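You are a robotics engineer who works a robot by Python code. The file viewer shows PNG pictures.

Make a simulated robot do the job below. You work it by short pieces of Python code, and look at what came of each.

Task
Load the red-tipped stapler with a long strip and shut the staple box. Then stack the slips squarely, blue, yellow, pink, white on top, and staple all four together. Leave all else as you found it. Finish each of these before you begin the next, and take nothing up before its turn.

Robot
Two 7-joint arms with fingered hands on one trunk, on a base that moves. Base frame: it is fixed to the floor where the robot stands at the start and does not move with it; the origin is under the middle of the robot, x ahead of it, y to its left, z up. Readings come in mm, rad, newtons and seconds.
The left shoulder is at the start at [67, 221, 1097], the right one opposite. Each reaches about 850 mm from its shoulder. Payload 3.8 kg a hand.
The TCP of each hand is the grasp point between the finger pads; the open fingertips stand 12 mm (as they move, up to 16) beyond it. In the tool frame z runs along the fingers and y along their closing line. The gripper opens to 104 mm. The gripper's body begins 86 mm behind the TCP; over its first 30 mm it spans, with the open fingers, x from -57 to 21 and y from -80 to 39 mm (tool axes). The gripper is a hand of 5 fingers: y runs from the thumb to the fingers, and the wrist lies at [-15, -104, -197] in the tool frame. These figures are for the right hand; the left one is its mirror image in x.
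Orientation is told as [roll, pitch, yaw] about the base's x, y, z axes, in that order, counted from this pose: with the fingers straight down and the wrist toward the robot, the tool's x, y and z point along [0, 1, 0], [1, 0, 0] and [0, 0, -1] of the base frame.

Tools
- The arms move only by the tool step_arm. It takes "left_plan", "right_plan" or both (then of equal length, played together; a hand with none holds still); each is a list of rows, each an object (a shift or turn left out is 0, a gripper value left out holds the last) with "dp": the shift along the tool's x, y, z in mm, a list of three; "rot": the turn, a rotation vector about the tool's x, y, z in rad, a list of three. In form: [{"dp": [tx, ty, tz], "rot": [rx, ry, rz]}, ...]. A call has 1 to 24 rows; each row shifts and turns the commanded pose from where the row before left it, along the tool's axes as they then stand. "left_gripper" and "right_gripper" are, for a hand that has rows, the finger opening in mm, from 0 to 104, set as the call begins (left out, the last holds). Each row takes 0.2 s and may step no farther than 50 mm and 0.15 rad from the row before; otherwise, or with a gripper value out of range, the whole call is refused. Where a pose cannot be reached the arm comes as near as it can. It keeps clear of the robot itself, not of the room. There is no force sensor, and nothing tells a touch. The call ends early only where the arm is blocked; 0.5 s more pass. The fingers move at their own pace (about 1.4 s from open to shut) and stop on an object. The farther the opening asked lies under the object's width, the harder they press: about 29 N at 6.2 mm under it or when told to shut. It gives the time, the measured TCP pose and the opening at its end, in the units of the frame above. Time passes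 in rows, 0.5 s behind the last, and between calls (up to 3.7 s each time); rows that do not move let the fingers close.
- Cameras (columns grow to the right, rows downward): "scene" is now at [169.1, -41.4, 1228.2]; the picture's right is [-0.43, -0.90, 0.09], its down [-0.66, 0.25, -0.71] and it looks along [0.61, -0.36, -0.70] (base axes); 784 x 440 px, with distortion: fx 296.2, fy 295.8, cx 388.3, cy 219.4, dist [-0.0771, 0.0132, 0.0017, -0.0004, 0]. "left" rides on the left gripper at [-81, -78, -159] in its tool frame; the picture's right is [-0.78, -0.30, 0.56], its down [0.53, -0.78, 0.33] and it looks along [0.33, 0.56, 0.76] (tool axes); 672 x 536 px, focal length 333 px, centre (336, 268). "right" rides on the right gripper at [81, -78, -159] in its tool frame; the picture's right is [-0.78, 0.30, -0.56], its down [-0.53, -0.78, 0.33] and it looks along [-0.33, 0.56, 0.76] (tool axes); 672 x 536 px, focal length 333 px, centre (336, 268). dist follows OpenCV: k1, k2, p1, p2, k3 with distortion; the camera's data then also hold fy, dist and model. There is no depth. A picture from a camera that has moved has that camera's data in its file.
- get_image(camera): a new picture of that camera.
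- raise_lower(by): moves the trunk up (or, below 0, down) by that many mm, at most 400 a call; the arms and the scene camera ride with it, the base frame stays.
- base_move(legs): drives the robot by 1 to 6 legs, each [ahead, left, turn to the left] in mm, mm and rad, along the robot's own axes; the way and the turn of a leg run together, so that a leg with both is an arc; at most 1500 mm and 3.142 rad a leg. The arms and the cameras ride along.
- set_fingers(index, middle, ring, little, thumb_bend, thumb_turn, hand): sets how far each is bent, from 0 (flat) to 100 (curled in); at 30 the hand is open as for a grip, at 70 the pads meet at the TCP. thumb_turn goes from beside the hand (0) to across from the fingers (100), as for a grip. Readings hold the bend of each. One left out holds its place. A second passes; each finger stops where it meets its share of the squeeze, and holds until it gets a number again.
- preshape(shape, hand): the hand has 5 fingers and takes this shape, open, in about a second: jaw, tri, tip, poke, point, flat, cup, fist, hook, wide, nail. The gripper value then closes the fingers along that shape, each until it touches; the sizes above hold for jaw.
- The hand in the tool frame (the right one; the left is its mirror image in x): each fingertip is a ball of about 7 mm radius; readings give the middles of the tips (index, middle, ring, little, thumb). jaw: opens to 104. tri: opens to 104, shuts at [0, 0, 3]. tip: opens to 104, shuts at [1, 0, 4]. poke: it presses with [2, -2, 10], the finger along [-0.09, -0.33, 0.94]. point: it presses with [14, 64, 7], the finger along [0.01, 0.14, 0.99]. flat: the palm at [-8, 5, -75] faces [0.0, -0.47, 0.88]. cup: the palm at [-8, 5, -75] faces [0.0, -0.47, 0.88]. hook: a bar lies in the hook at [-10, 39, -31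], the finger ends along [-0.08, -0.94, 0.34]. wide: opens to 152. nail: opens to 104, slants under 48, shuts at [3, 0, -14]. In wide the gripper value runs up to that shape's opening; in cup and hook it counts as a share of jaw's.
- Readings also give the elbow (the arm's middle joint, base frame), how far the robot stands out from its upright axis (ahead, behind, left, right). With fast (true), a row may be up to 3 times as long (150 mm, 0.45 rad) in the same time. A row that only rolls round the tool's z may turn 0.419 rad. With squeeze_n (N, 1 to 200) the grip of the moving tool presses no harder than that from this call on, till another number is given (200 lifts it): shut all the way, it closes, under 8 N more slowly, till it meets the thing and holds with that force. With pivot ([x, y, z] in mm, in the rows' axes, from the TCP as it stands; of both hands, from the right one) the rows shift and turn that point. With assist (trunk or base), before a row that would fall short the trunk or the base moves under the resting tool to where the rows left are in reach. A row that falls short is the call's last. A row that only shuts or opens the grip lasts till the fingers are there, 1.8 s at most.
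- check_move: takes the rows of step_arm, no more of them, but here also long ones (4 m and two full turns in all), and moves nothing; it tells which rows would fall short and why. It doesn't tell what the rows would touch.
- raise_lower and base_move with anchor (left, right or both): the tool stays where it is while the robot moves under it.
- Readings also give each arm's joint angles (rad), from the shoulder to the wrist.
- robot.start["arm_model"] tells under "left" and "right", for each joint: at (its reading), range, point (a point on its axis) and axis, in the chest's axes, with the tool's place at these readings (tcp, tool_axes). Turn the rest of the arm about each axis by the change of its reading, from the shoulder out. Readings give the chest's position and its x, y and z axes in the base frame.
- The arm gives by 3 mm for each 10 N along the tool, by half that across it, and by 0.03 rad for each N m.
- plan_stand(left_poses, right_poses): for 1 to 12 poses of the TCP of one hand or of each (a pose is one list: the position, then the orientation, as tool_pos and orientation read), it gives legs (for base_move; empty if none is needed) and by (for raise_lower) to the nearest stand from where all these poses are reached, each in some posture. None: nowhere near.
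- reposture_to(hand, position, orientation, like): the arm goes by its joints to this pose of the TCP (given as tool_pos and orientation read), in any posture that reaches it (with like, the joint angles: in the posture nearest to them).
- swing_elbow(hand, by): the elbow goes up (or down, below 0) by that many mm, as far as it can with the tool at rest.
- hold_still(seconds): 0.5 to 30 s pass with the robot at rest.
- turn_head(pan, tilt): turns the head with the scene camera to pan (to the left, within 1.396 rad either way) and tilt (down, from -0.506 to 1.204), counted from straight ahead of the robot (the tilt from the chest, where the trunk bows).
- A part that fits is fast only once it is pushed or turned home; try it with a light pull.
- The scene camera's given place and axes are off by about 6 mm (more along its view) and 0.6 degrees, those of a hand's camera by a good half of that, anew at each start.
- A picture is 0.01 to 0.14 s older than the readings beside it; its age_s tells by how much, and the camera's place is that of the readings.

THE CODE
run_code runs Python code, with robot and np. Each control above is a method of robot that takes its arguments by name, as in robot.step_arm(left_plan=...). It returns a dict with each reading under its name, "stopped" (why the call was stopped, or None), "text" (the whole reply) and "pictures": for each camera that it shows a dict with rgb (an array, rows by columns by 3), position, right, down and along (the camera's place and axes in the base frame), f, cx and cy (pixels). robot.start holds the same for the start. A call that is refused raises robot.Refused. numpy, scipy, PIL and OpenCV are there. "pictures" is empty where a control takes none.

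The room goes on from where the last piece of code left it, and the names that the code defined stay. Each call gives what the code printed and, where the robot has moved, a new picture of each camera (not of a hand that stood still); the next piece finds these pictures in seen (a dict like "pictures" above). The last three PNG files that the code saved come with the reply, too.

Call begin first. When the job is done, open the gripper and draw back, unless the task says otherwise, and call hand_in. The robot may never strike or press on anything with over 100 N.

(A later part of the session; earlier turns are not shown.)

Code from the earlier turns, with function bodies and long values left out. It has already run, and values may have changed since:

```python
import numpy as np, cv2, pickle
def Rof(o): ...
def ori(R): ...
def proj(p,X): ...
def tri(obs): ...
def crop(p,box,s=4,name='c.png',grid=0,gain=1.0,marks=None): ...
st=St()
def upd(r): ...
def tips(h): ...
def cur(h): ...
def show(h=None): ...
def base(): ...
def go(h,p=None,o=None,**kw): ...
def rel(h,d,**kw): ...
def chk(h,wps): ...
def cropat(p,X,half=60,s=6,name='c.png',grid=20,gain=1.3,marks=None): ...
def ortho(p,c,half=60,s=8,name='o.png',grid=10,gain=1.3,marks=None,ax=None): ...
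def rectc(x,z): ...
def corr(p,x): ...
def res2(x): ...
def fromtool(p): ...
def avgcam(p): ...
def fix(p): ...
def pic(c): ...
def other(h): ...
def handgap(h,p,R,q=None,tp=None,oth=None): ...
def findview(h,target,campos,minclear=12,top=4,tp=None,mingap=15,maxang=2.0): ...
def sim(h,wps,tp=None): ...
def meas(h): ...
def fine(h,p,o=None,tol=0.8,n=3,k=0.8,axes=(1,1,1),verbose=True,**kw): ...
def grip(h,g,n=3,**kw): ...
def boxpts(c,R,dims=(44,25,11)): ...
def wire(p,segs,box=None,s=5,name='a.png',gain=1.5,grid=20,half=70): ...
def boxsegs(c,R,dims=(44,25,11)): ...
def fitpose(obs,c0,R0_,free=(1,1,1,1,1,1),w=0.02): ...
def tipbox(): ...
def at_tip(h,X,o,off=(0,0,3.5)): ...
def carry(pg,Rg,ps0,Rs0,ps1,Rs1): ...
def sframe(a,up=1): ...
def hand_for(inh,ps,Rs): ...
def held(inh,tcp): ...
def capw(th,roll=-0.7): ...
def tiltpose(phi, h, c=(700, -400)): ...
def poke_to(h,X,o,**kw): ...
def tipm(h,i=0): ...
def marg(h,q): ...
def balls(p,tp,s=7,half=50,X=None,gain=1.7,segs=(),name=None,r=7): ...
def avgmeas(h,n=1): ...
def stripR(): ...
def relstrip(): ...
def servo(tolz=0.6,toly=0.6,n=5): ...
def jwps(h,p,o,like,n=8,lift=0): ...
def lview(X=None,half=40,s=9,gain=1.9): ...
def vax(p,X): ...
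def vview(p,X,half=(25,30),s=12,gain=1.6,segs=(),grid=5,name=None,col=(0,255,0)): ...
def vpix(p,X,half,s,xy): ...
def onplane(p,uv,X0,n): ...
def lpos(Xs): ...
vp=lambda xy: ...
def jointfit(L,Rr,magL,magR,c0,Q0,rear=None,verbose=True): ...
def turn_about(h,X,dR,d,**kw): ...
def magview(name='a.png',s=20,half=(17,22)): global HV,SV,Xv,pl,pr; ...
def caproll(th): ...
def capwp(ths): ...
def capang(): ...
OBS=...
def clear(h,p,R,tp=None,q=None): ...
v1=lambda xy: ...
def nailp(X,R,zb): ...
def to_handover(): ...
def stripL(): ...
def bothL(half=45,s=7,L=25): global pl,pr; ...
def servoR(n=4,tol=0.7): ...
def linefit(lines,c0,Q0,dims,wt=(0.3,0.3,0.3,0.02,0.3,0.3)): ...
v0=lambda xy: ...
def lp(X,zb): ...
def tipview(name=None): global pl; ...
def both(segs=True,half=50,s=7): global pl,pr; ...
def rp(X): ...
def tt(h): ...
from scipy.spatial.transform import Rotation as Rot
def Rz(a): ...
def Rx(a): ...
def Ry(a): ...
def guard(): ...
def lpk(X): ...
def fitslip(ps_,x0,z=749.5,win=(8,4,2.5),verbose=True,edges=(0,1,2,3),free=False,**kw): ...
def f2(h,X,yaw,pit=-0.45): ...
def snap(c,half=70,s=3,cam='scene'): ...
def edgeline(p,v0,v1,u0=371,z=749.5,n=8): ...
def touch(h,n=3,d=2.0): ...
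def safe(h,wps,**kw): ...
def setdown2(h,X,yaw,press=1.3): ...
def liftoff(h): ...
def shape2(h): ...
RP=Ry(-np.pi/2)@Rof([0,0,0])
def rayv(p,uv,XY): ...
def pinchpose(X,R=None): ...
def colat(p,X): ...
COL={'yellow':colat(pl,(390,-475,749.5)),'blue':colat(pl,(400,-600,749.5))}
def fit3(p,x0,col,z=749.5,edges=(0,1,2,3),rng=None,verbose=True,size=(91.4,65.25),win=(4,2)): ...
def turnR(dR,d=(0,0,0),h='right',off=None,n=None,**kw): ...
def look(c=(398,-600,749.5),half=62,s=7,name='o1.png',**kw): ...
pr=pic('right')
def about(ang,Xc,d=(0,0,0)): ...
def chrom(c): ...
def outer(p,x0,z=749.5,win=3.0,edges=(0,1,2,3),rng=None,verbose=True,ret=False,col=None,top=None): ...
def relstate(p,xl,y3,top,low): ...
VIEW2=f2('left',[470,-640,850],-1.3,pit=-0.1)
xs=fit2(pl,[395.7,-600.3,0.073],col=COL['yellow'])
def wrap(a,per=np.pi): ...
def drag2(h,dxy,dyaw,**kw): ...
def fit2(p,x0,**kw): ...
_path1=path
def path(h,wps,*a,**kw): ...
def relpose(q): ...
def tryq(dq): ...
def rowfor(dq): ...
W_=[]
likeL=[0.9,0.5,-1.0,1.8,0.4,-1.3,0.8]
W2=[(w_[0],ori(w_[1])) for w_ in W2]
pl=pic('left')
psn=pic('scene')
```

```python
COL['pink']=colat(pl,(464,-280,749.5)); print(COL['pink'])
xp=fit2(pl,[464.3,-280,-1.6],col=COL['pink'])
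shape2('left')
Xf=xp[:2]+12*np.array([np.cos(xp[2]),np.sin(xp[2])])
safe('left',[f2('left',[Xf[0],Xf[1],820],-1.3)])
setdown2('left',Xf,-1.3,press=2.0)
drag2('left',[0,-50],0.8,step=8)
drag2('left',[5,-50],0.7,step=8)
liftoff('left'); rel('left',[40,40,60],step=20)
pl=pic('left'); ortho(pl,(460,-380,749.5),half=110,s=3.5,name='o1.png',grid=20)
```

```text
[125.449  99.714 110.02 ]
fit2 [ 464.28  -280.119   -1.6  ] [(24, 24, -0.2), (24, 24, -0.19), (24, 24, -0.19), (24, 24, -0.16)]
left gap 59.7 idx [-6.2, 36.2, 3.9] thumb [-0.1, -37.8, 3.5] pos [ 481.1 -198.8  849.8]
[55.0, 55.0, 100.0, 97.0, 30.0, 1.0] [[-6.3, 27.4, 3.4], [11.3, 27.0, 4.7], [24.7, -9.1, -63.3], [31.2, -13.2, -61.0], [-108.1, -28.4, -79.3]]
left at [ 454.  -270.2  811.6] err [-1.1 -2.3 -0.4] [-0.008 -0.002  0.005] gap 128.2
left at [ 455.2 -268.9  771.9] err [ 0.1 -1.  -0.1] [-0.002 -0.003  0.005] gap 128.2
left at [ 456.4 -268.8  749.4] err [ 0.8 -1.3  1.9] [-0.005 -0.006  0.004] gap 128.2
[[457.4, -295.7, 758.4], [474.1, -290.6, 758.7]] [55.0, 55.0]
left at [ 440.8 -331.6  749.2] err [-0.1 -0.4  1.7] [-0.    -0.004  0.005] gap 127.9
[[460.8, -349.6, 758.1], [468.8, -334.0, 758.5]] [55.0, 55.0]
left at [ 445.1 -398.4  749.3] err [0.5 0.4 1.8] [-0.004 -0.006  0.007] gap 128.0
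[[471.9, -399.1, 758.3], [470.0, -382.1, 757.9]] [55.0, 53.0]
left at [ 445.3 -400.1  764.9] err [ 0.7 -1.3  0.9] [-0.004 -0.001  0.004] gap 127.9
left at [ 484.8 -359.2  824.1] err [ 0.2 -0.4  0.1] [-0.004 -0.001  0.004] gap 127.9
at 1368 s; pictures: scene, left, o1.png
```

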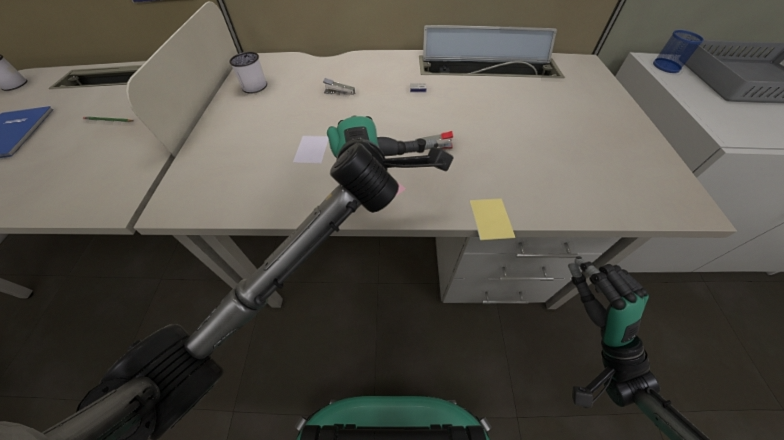

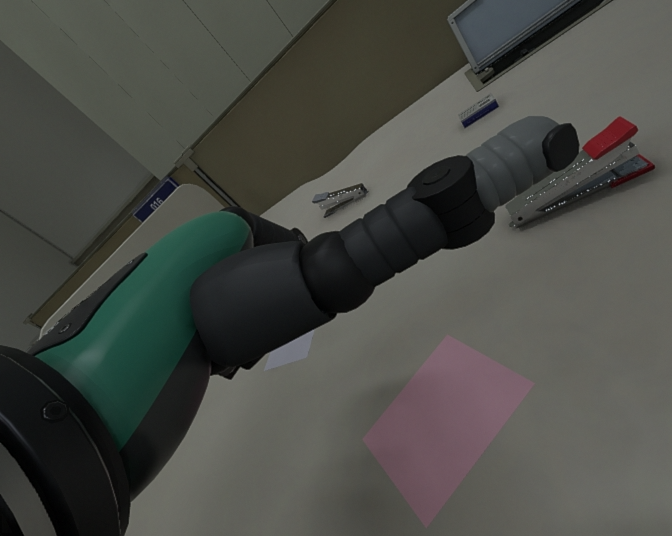

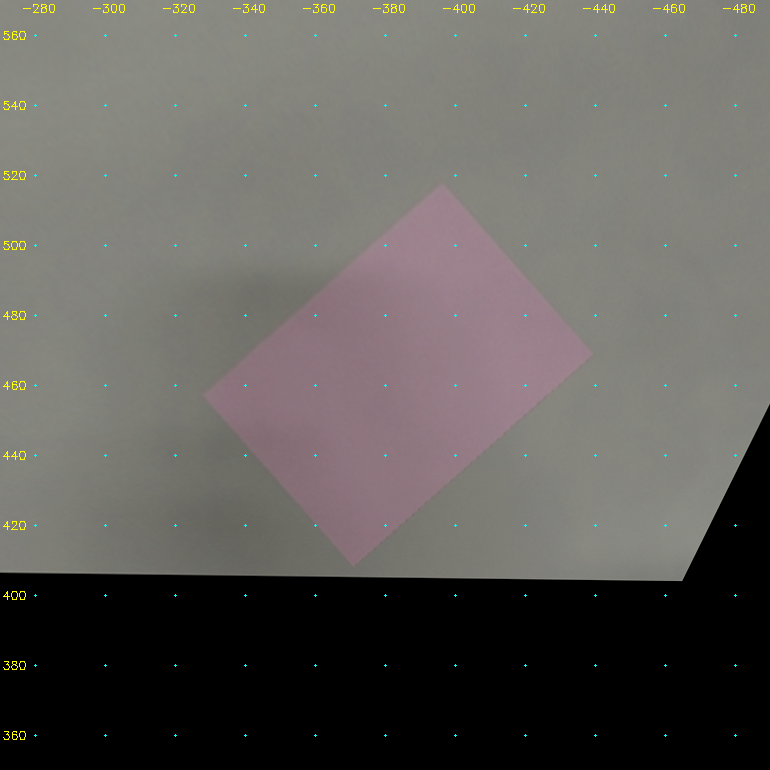

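```python
show()
xp=fit2(pl,[463,-383.6,-0.84],col=COL['pink'])
Xf=xp[:2]+12*np.array([np.cos(xp[2]),np.sin(xp[2])])
upd(robot.set_fingers(index=55,middle=55,hand='left'))
safe('left',[f2('left',[Xf[0],Xf[1],810],-0.95)])
setdown2('left',Xf,-0.95,press=2.6)
drag2('left',[0,-30],0.45,step=8)
drag2('left',[-5,-45],0.45,step=8)
pl=pic('left'); ortho(pl,(450,-460,749.5),half=110,s=3.5,name='o1.png',grid=20); show()
```

```text
left [ 484.8 -359.2  824.1] [-0.005 -0.45   0.206] gap 127.9 fingers q [ 0.62  0.22 -0.77  1.9  -0.44 -1.41  0.96] elb [ 106. -151.  837.]
right [ 289.9 -728.4  758.1] [-0.67  -1.567  1.069] gap 5.6 tip q [-0.34  0.72 -0.17  1.48  0.43  1.39  0.23] elb [-118. -824.  890.]
fit2 [ 463.123 -383.54    -0.846] [(24, 24, -0.2), (24, 24, -0.1), (24, 24, -0.2), (24, 24, -0.1)]
left at [ 453.3 -373.7  802.2] err [-1.2 -0.9  0.2] [ 0.004 -0.008  0.008] gap 127.9
left at [ 454.2 -373.5  772.3] err [-0.3 -0.7  0.3] [ 0.002 -0.006  0.006] gap 127.9
left at [ 454.5 -372.7  748.5] err [-0.   0.1  1.3] [ 0.001 -0.006  0.005] gap 127.9
[[464.6, -397.6, 757.4], [478.1, -387.3, 758.0]] [55.0, 55.0]
left at [ 448.2 -411.4  748.6] err [0.6 0.5 1.4] [ 0.004 -0.007  0.005] gap 127.9
[[468.1, -429.4, 757.5], [475.8, -414.2, 758.2]] [55.0, 55.0]
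left at [ 439.8 -468.1  748.5] err [-0.5  0.1  1.3] [-0.002 -0.011  0.008] gap 128.0
[[465.6, -475.5, 757.7], [466.5, -458.4, 758.4]] [55.0, 54.0]
left [ 439.8 -468.1  748.5] [-0.002 -0.461 -0.041] gap 128.0 fingers q [ 0.46  0.08 -0.88  1.76 -0.61 -1.13  0.96] elb [  60. -190.  814.]
right [ 289.8 -728.5  758.1] [-0.725 -1.567  1.124] gap 5.6 tip q [-0.33  0.72 -0.17  1.48  0.43  1.39  0.23] elb [-117. -825.  886.]
at 1378 s; pictures: scene, right, left, o1.png
```

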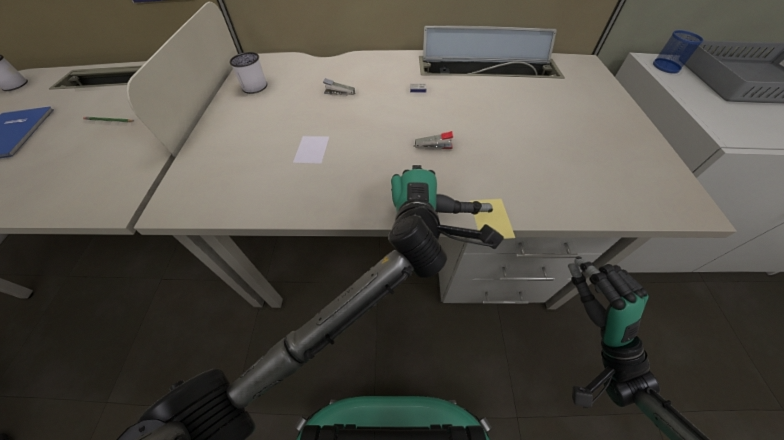

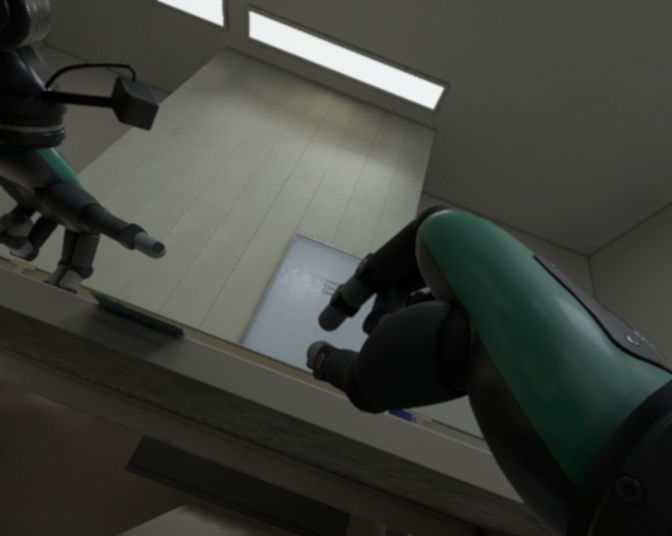

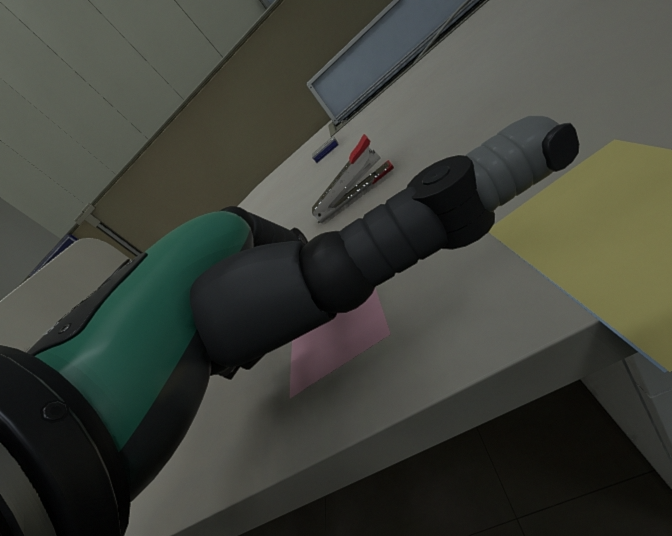

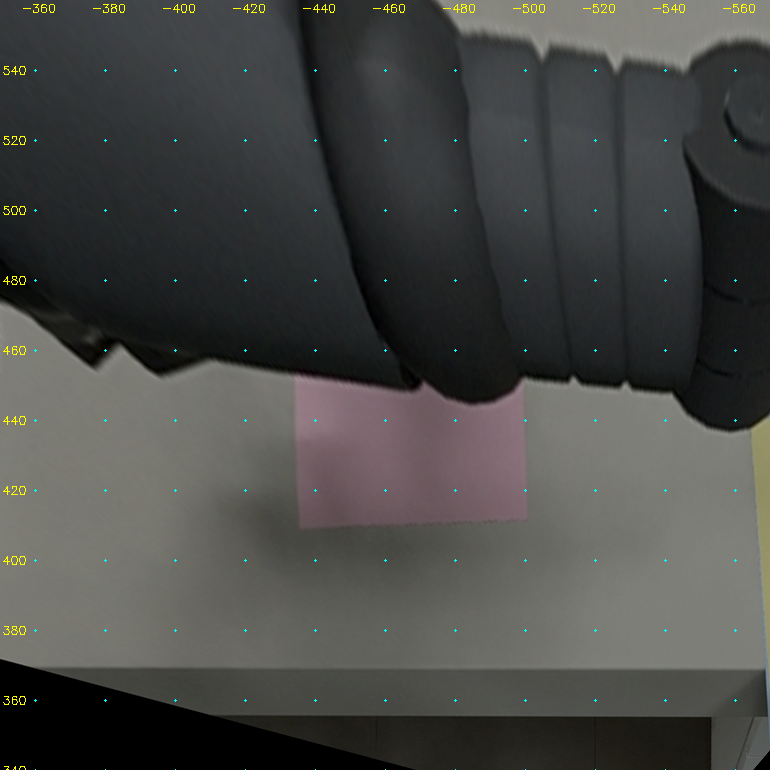

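```python
c_cmd=cur('left')
upd(robot.swing_elbow(hand='left',by=150)); show(); print(tips('left')[:2].round(1))
st.cmd={}
pl=pic('left'); xp=fit2(pl,[456,-466.3,0.035],col=COL['pink'],win=(6,3,1.5))
print(c_cmd[0],cur('left')[0])
```

```text
left [ 440.4 -468.   748.3] [-0.001 -0.464 -0.042] gap 128.0 fingers q [ 1.34  0.31 -1.77  1.76 -0.04 -1.4   1.75] elb [ 224. -129.  970.]
right [ 289.7 -728.4  758.2] [-0.799 -1.566  1.198] gap 5.6 tip q [-0.34  0.72 -0.17  1.48  0.43  1.39  0.23] elb [-117. -825.  886.]
[[ 466.1 -475.4  757.5]
 [ 467.  -458.3  758.3]]
fit2 [ 456.498 -467.94     0.062] [(0, 0, None), (10, 9, -0.1), (24, 24, 0.01), (12, 11, -0.25)]
[ 440.32  -468.236  747.163] [ 440.372 -467.966  748.3  ]
at 1380 s; pictures: scene, right
```

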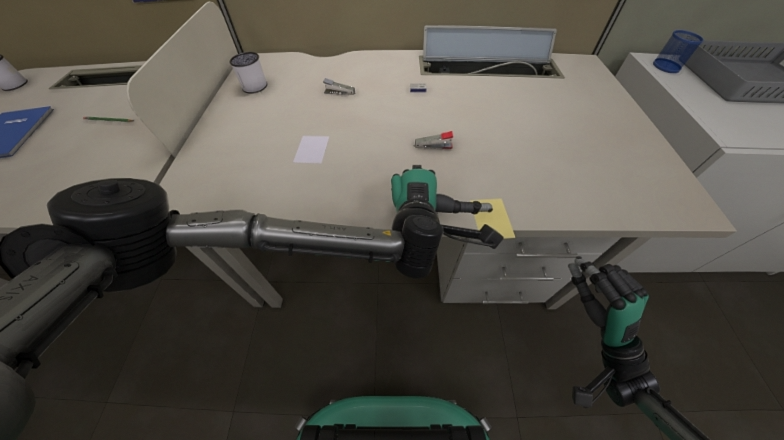

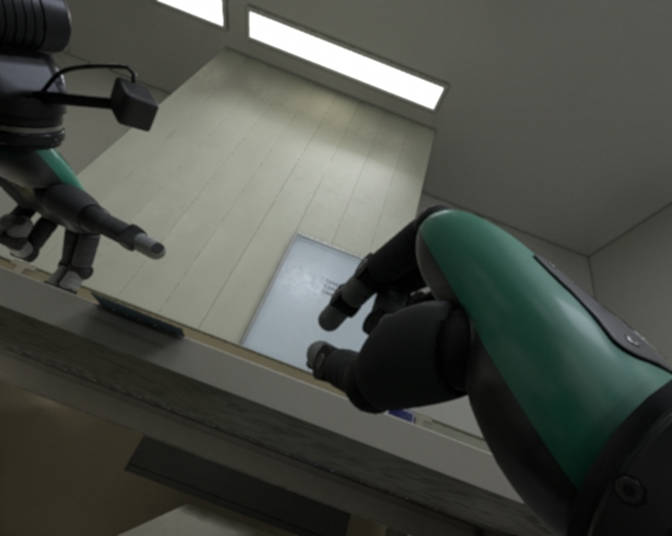

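```python
st.cmd['left']=c_cmd if False else st.cmd.get('left',cur('left'))
drag2('left',[-69,-9],0.0,step=8)
liftoff('left'); rel('left',[40,0,60],step=20)
VIEW3=f2('left',[470,-585,850],-1.3,pit=-0.1)
safe('left',[f2('left',[460,-540,850],-0.7,pit=-0.3),VIEW3])
pl=look(c=(390,-535,749.5),half=110,s=3.8)
xp=fit2(pl,[386,-477,0.06],col=COL['pink'],win=(8,4,1.5)); xs=fit2(pl,xs,col=COL['yellow'])
```

```text
left at [ 372.3 -477.3  749.2] err [ 0.9 -0.3  0.9] [ 0.001  0.008 -0.003] gap 128.0
[[398.1, -484.7, 758.2], [399.9, -467.4, 759.9]] [55.0, 54.0]
left at [ 372.7 -477.5  763.8] err [ 1.3 -0.6 -1. ] [ 0.001  0.012 -0.001] gap 127.9
left at [ 414.8 -479.   823.9] err [ 3.5 -2.1 -0.9] [ 0.001  0.012 -0.001] gap 127.9
left at [ 462.5 -559.1  850.2] err [ 1.6  0.5 -1.1] [ 0.001  0.012 -0.003] gap 127.9
fit2 [ 386.013 -477.033    0.044] [(20, 20, -0.14), (24, 24, 0.0), (15, 15, -0.27), (0, 0, None)]
fit2 [ 395.107 -600.577    0.08 ] [(24, 21, -0.51), (24, 24, -0.2), (24, 24, -0.24), (24, 18, -0.5)]
at 1389 s; pictures: scene, right, left, o1.png
```

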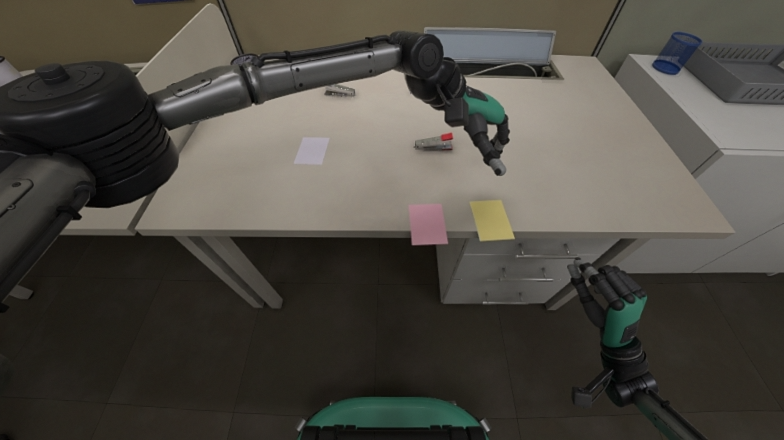

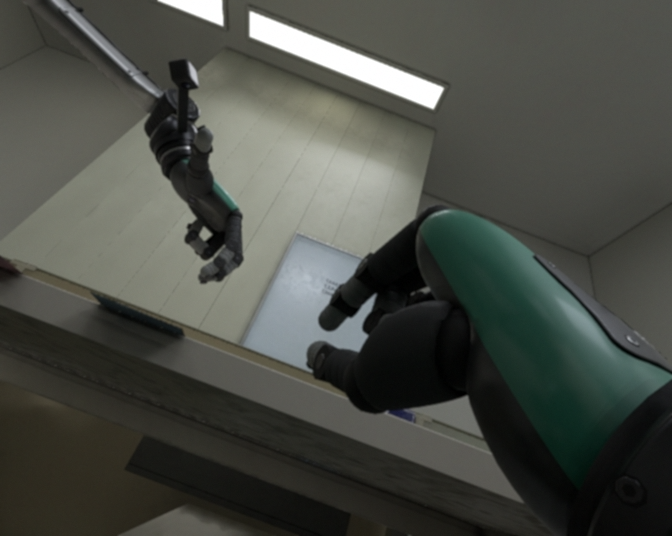

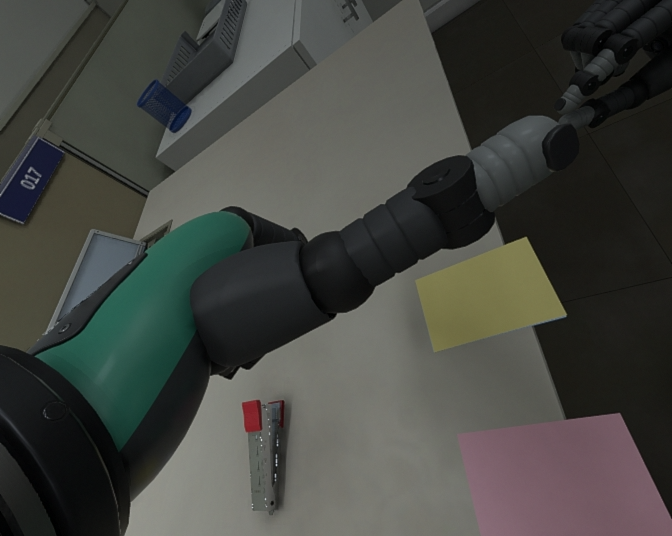

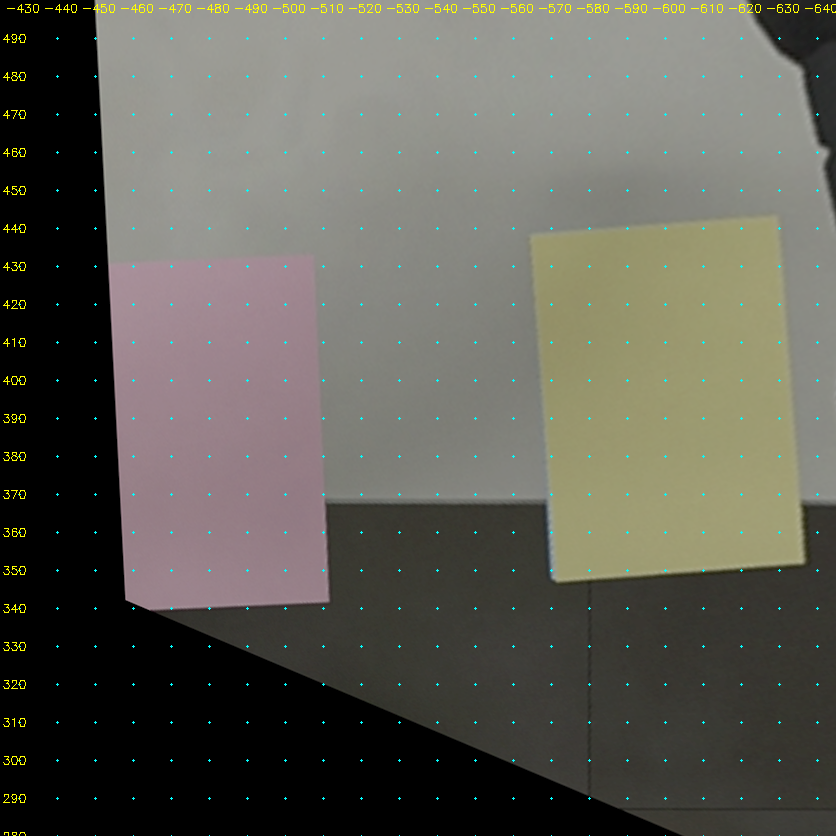

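```python
OBS['pick']=((338,-512,748),(434,-442,751))
Rlev=Rx(0.17)@Rz(0.40)@RP
def approach(x,col,depth=7.5):
    ne=x[:2]-45.6*np.array([np.cos(x[2]),np.sin(x[2])]); X_=np.r_[ne+depth*np.array([np.cos(x[2]),np.sin(x[2])]),748.6]
    grip('right',20,n=2,squeeze_n=200)
    safe('right',[pinchpose([305,-620,752],Rlev),pinchpose([316,X_[1]-8,750],Rlev)],minc=4)
    fine('right',*pinchpose([X_[0]-20,X_[1]-3,X_[2]],Rlev),tol=1.0,n=2,verbose=False)
    x=fit2(pic('left'),x,col=col)
    go('right',cur('right')[0]+[10,1.5,0],None,step=4); x=fit2(pic('left'),x,col=col)
    go('right',cur('right')[0]+[10,1.5,0],None,step=3); x=fit2(pic('left'),x,col=col)
    print(X_,tips('right')[[0,4]].mean(0))
    return x,X_
xp,Xg=approach(xp,COL['pink'])
pl=look(c=(370,-495,749.5),half=60,s=7); pr=pic('right')
crop(pr,(260,280,400,420),s=5,name='c.png',grid=0,gain=2.5)
```

```text
right gap 16.7 idx [-0.1, 16.3, 3.8] thumb [0.3, -18.3, 2.9] pos [ 289.9 -728.4  758. ]
right at [ 314.9 -489.   752.4] err [ 2.2 -0.7  1.2] [-0.001  0.001 -0.005] gap 16.7
Traceback (most recent call last):
  File "code300", line 13, in <module>
    xp,Xg=approach(xp,COL['pink'])
          ~~~~~~~~^^^^^^^^^^^^^^^^
  File "code300", line 7, in approach
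    fine('right',*pinchpose([X_[0]-20,X_[1]-3,X_[2]],Rlev),tol=1.0,n=2,verbose=False)
    ~~~~^^^^^^^^^^^^^^^^^^^^^^^^^^^^^^^^^^^^^^^^^^^^^^^^^^^^^^^^^^^^^^^^^^^^^^^^^^^^^
  File "code285", line 23, in path
    assert tot<3.3,'too much turning'
           ^^^^^^^
AssertionError: too much turning
at 1393 s; pictures: scene, right
```

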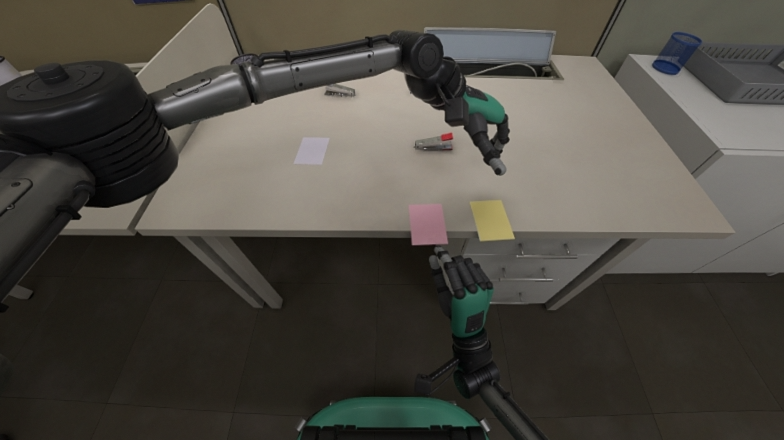

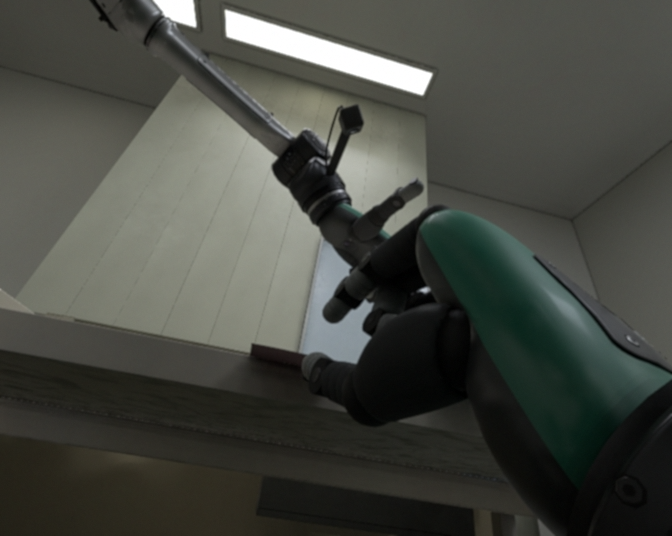

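```python
def asR(o): return np.array(o) if np.shape(o)==(3,3) else Rof(o)
def path(h,wps,*a,**kw):
    R_=cur(h)[1]; tot=0
    for w_ in wps:
        if w_[1] is not None:
            Rn_=asR(w_[1]); tot+=np.linalg.norm(Rot.from_matrix(Rn_@R_.T).as_rotvec()); R_=Rn_
    assert tot<3.3,'too much turning'
    r_=_path1(h,wps,*a,**kw)
    assert not st.r['stopped'],st.r['stopped']
    return r_
def approach(x,col,depth=7.5,pre=True):
    ne=x[:2]-45.6*np.array([np.cos(x[2]),np.sin(x[2])]); X_=np.r_[ne+depth*np.array([np.cos(x[2]),np.sin(x[2])]),748.6]
    if pre:
        grip('right',20,n=2,squeeze_n=200)
        safe('right',[pinchpose([305,-620,752],Rlev),pinchpose([316,X_[1]-8,750],Rlev)],minc=4)
    fine('right',*pinchpose([X_[0]-20,X_[1]-3,X_[2]],Rlev),tol=1.0,n=2,verbose=False)
    x=fit2(pic('left'),x,col=col)
    rel('right',[10,1.5,0],step=4); x=fit2(pic('left'),x,col=col)
    rel('right',[10,1.5,0],step=3); x=fit2(pic('left'),x,col=col)
    print(X_,tips('right')[[0,4]].mean(0))
    return x,X_
xp,Xg=approach(xp,COL['pink'],pre=False)
pl=look(c=(370,-495,749.5),half=60,s=7); pr=pic('right')
crop(pr,(260,280,400,420),s=5,name='c.png',grid=0,gain=2.5)
```

```text
fit2 [ 385.948 -477.009    0.044] [(20, 20, -0.11), (24, 24, 0.0), (15, 15, -0.2), (0, 0, None)]
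right at [ 333.6 -482.2  750.6] err [ 0.3 -1.2  1.3] [-0.002  0.001 -0.003] gap 16.7
fit2 [ 385.985 -477.012    0.044] [(20, 20, -0.09), (24, 24, -0.0), (12, 10, -0.26), (0, 0, None)]
right at [ 344.8 -478.7  749.1] err [ 1.5  0.8 -0.2] [-0.002  0.001 -0.004] gap 16.7
fit2 [ 386.04  -477.022    0.043] [(20, 20, -0.02), (24, 24, -0.0), (9, 9, -0.19), (0, 0, None)]
[ 347.95  -478.703  748.6  ] [ 347.868 -477.157  748.345]
at 1397 s; pictures: scene, right, o1.png, c.png
```

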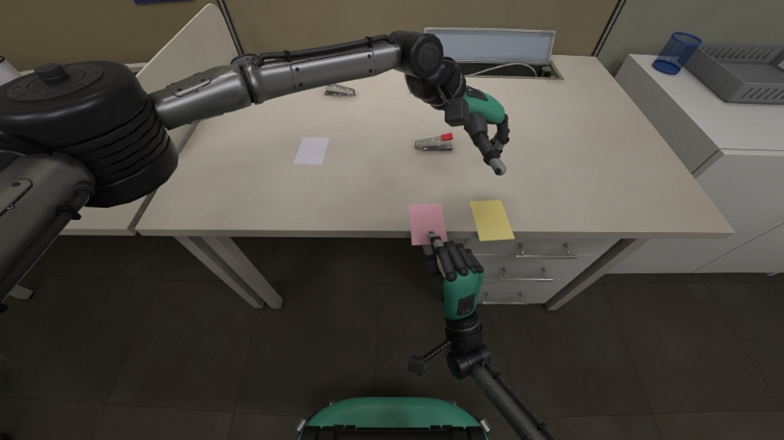

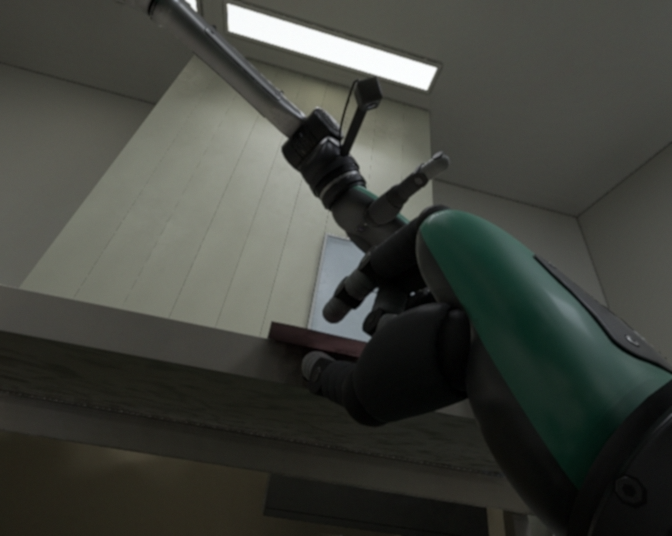

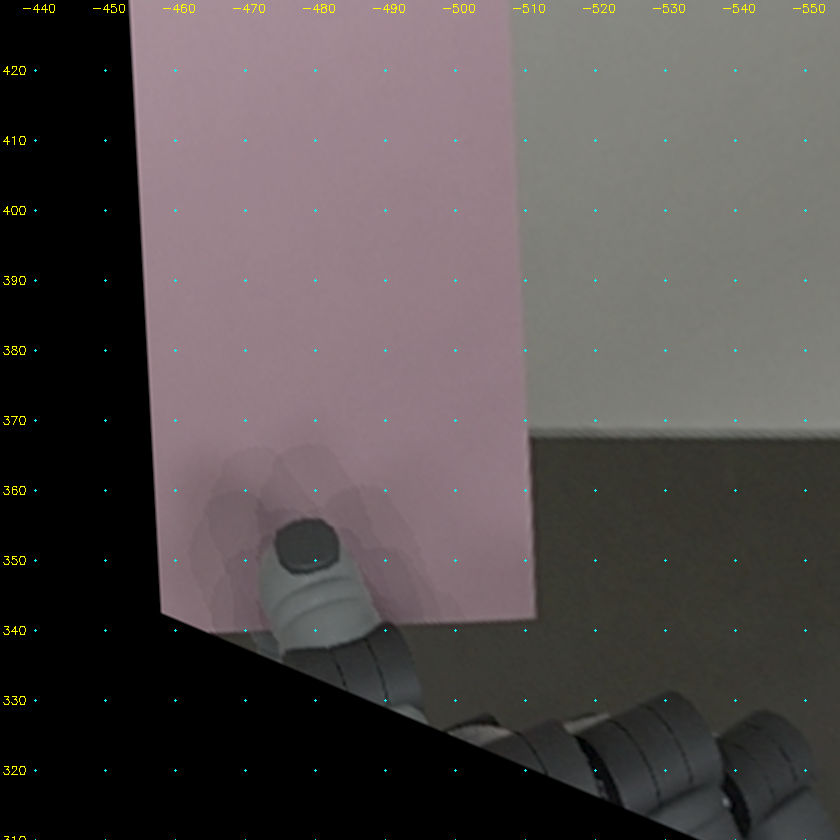

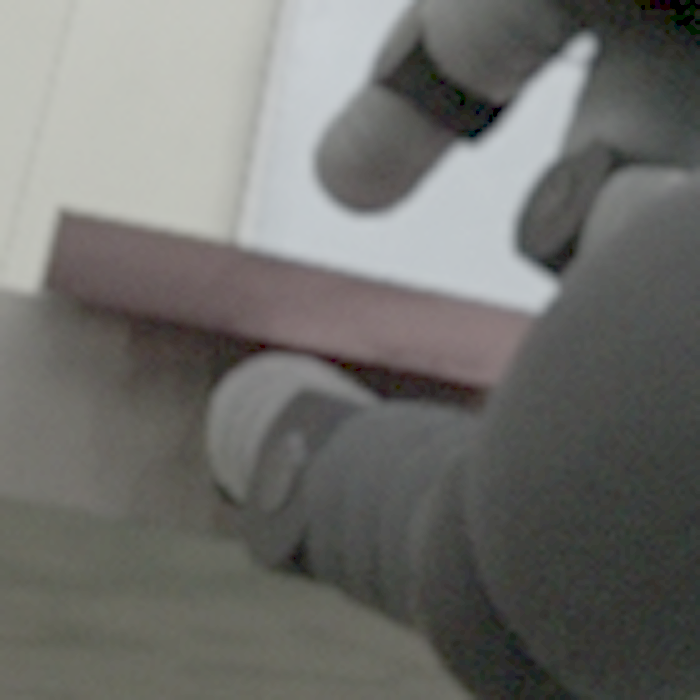

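```python
grip('right',8,n=3,squeeze_n=3); xp=fit2(pic('left'),xp,col=COL['pink'])
grip('right',0,n=4,squeeze_n=3); xp=fit2(pic('left'),xp,col=COL['pink'],win=(6,3,1.5))
print(tips('right')[[0,4]])
turnR(np.eye(3),(0,-10,6))
turnR(Ry(-0.2),(0,-15,26))
safe('left',[VIEW2])
pl=look(c=(390,-555,749.5),half=95,s=4.4)
print(tips('right')[[0,4]])
```

```text
right gap 8.8 idx [1.1, 10.9, 4.1] thumb [0.8, -12.8, 2.5] pos [ 344.7 -478.8  749. ]
fit2 [ 386.03  -477.022    0.043] [(20, 20, -0.1), (24, 24, 0.01), (9, 9, -0.19), (0, 0, None)]
right gap 0.0 idx [2.8, 3.8, 4.1] thumb [-0.6, -7.6, 3.1] pos [ 344.7 -478.8  749. ]
fit2 [ 389.028 -479.451   -0.02 ] [(22, 22, -0.01), (24, 24, 0.0), (12, 12, -0.1), (0, 0, None)]
[[ 347.402 -475.292  753.443]
 [ 347.778 -476.849  741.613]]
right at [ 343.8 -489.1  755.3] err [ 0.5  0.4 -0. ] [-0.001  0.002 -0.002] gap 0.0
right at [ 343.8 -505.2  781.2] err [ 0.7 -0.7  0.5] [ 0.     0.002 -0.003] gap 0.0
left at [ 462.5 -614.5  850.5] err [ 1.6  0.1 -0.8] [ 0.003  0.012 -0.002] gap 127.9
[[ 345.92  -500.177  787.295]
 [ 348.641 -501.72   775.774]]
at 1405 s; pictures: scene, right, left, o1.png
```

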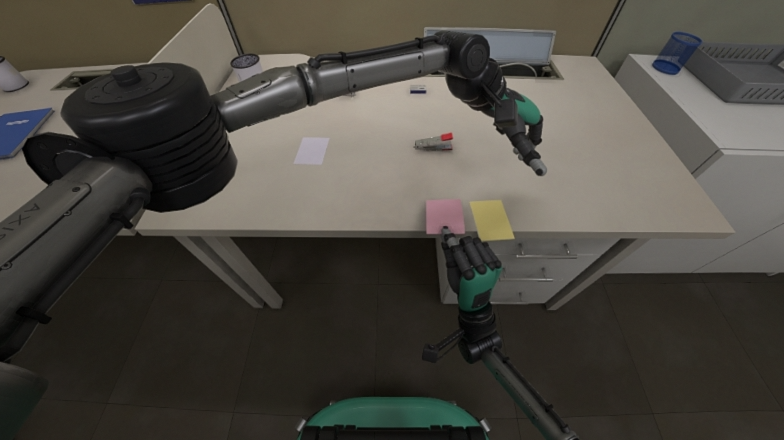

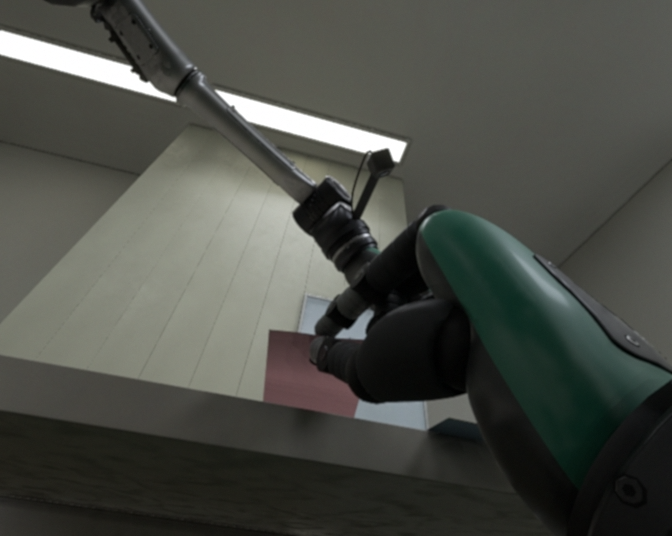

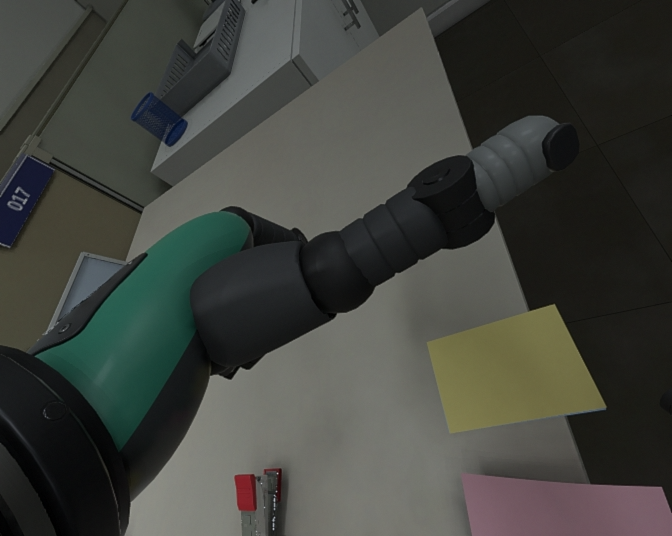

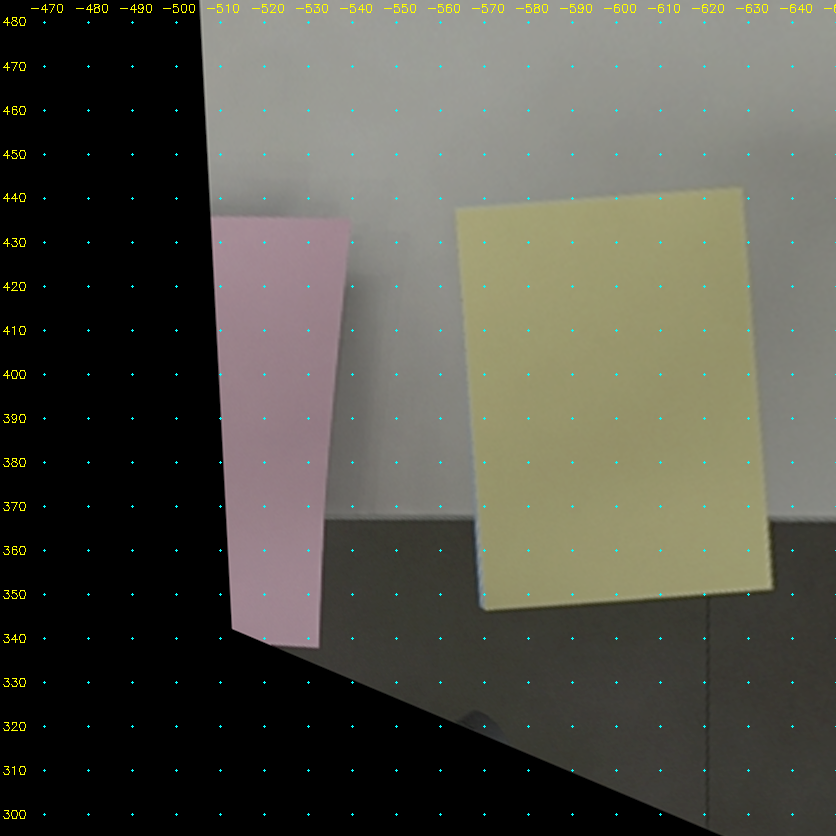

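```python
xs=fit2(pl,xs,col=COL['yellow'])
turnR(Rz(0.13)@Rx(0.04),(2,-28,2))
pl=look(c=(390,-555,749.5),half=95,s=4.4); psn=pic('scene')
yp3,Cp=fit3(pl,[390,-526,778,0.06,0.2,0],COL['pink'],win=(10,5,2)); print(Cp)
cropat(psn,(390,-560,750),half=60,s=7,name='c2.png',grid=0)
```

```text
fit2 [ 394.474 -599.422    0.076] [(24, 24, -0.3), (24, 24, -0.19), (24, 24, -0.3), (24, 19, -0.3)]
right at [ 347.  -533.2  784.3] err [ 1.7 -0.2  1.7] [ 0.005  0.003 -0.006] gap 0.0
fit3 [ 371.057 -515.215  955.542   -0.161    1.251   -0.258] corner z [ 909.5  914.8 1001.5  996.3] [(0, 0), (19, 19), (0, 0), (0, 0)] rms 0.0
[[ 382.481 -485.116  909.538]
 [ 387.983 -549.922  914.777]
 [ 359.632 -545.314 1001.547]
 [ 354.13  -480.508  996.307]]
at 1407 s; pictures: scene, right, o1.png, c2.png
```

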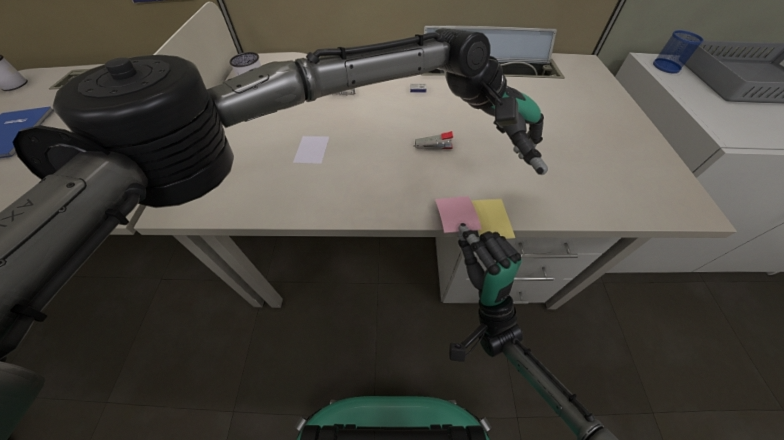

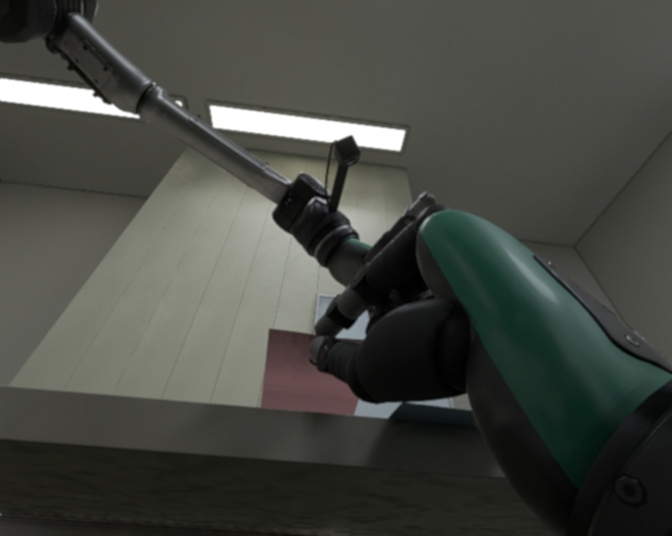

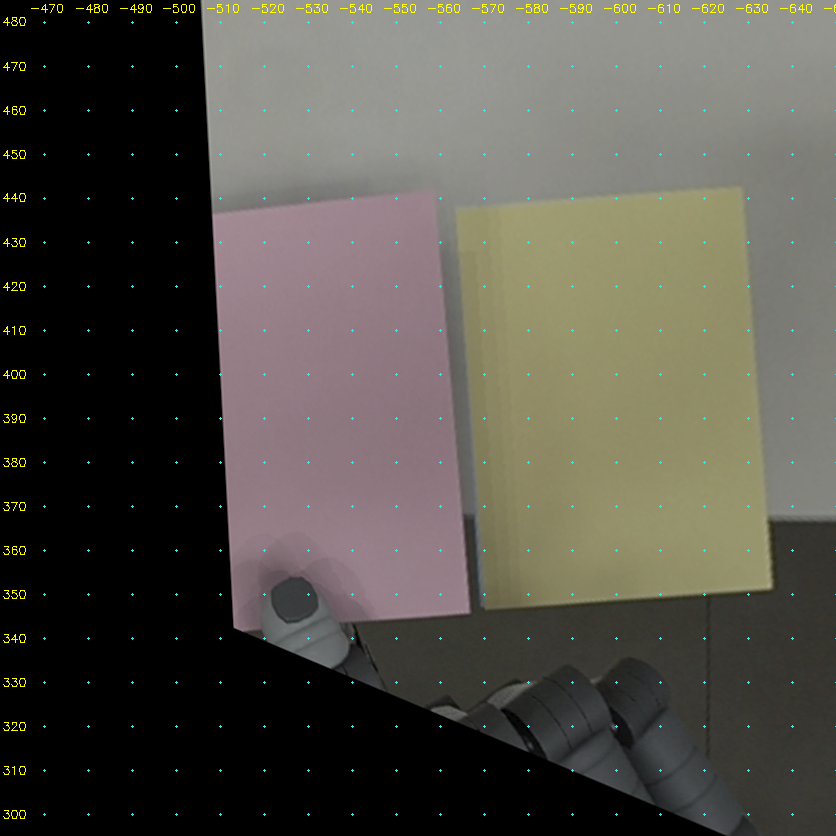

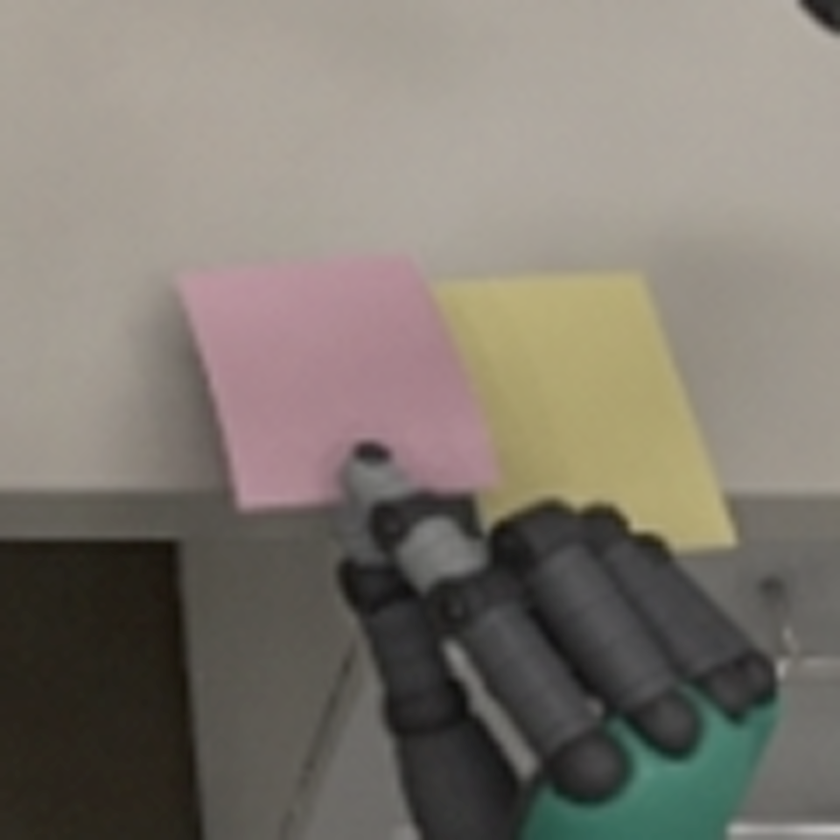

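```python
c0_=np.array(proj(psn,np.array([390,-560,750.]))).reshape(2)
def spix(xy,half=60,s=7): return np.floor(c0_)-half+np.array(xy)/s
def lp_(u,v): return np.array(proj(pl,np.array([u,v,749.5]))).reshape(2)
for nm,(u_,v_),xy in (('yellow far right',(442.5,-628.5),(642,272)),('pink far right',(441.5,-558.5),(413,257)),('pink near right',(345.8,-566.7),(499,487))):
    print(nm,tri([(pl,lp_(u_,v_)),(psn,spix(xy))]))
yp3,Cp=fit3(psn,[390,-526,772,0.07,0.3,-0.1],colat(psn,(400,-520,770)),win=(8,5,3)); print(Cp)
```

```text
yellow far right (array([ 441.765, -629.363,  750.905]), [1.3, 1.3])
pink far right (array([ 435.164, -559.125,  766.213]), [1.7, 1.7])
pink near right (array([ 347.362, -564.541,  783.648]), [0.8, 0.8])
fit3 [ 383.734 -526.067  790.366    0.117    0.08     0.023] corner z [787.5 786.  793.3 794.8] [(0, 0), (19, 9), (16, 10), (22, 14)] rms 0.29
[[ 425.245 -488.367  787.46 ]
 [ 432.712 -553.171  785.956]
 [ 342.223 -563.767  793.271]
 [ 334.757 -498.963  794.776]]
at 1407 s; pictures: none, as the robot has not moved
```

```python
turnR(Rx(0.05),(8,-70.5,2))
pl=look()
yp3,Cp=fit3(pl,[398,-599,778,0.07,0.25,0],COL['pink'],win=(8,4,2)); print(Cp.round(1)); print(rectc(xs,749.5).round(1))
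print(tips('right')[[0,4]])
```

```text
right at [ 354.5 -605.4  785.9] err [ 1.1 -1.9  1.4] [-0.004 -0.003 -0.008] gap 0.0
fit3 [ 396.703 -599.041  781.496    0.075    0.26    -0.03 ] corner z [768.8 770.7 794.2 792.3] [(24, 24), (24, 16), (19, 15), (24, 24)] rms 0.16
[[ 438.  -563.2  768.8]
 [ 443.4 -628.2  770.7]
 [ 355.4 -634.9  794.2]
 [ 350.  -569.9  792.3]]
[[ 437.5 -563.5  749.5]
 [ 442.4 -628.4  749.5]
 [ 351.5 -635.3  749.5]
 [ 346.5 -570.5  749.5]]
[[ 355.793 -602.213  791.088]
 [ 358.685 -602.423  779.507]]
at 1411 s; pictures: scene, right, o1.png
```

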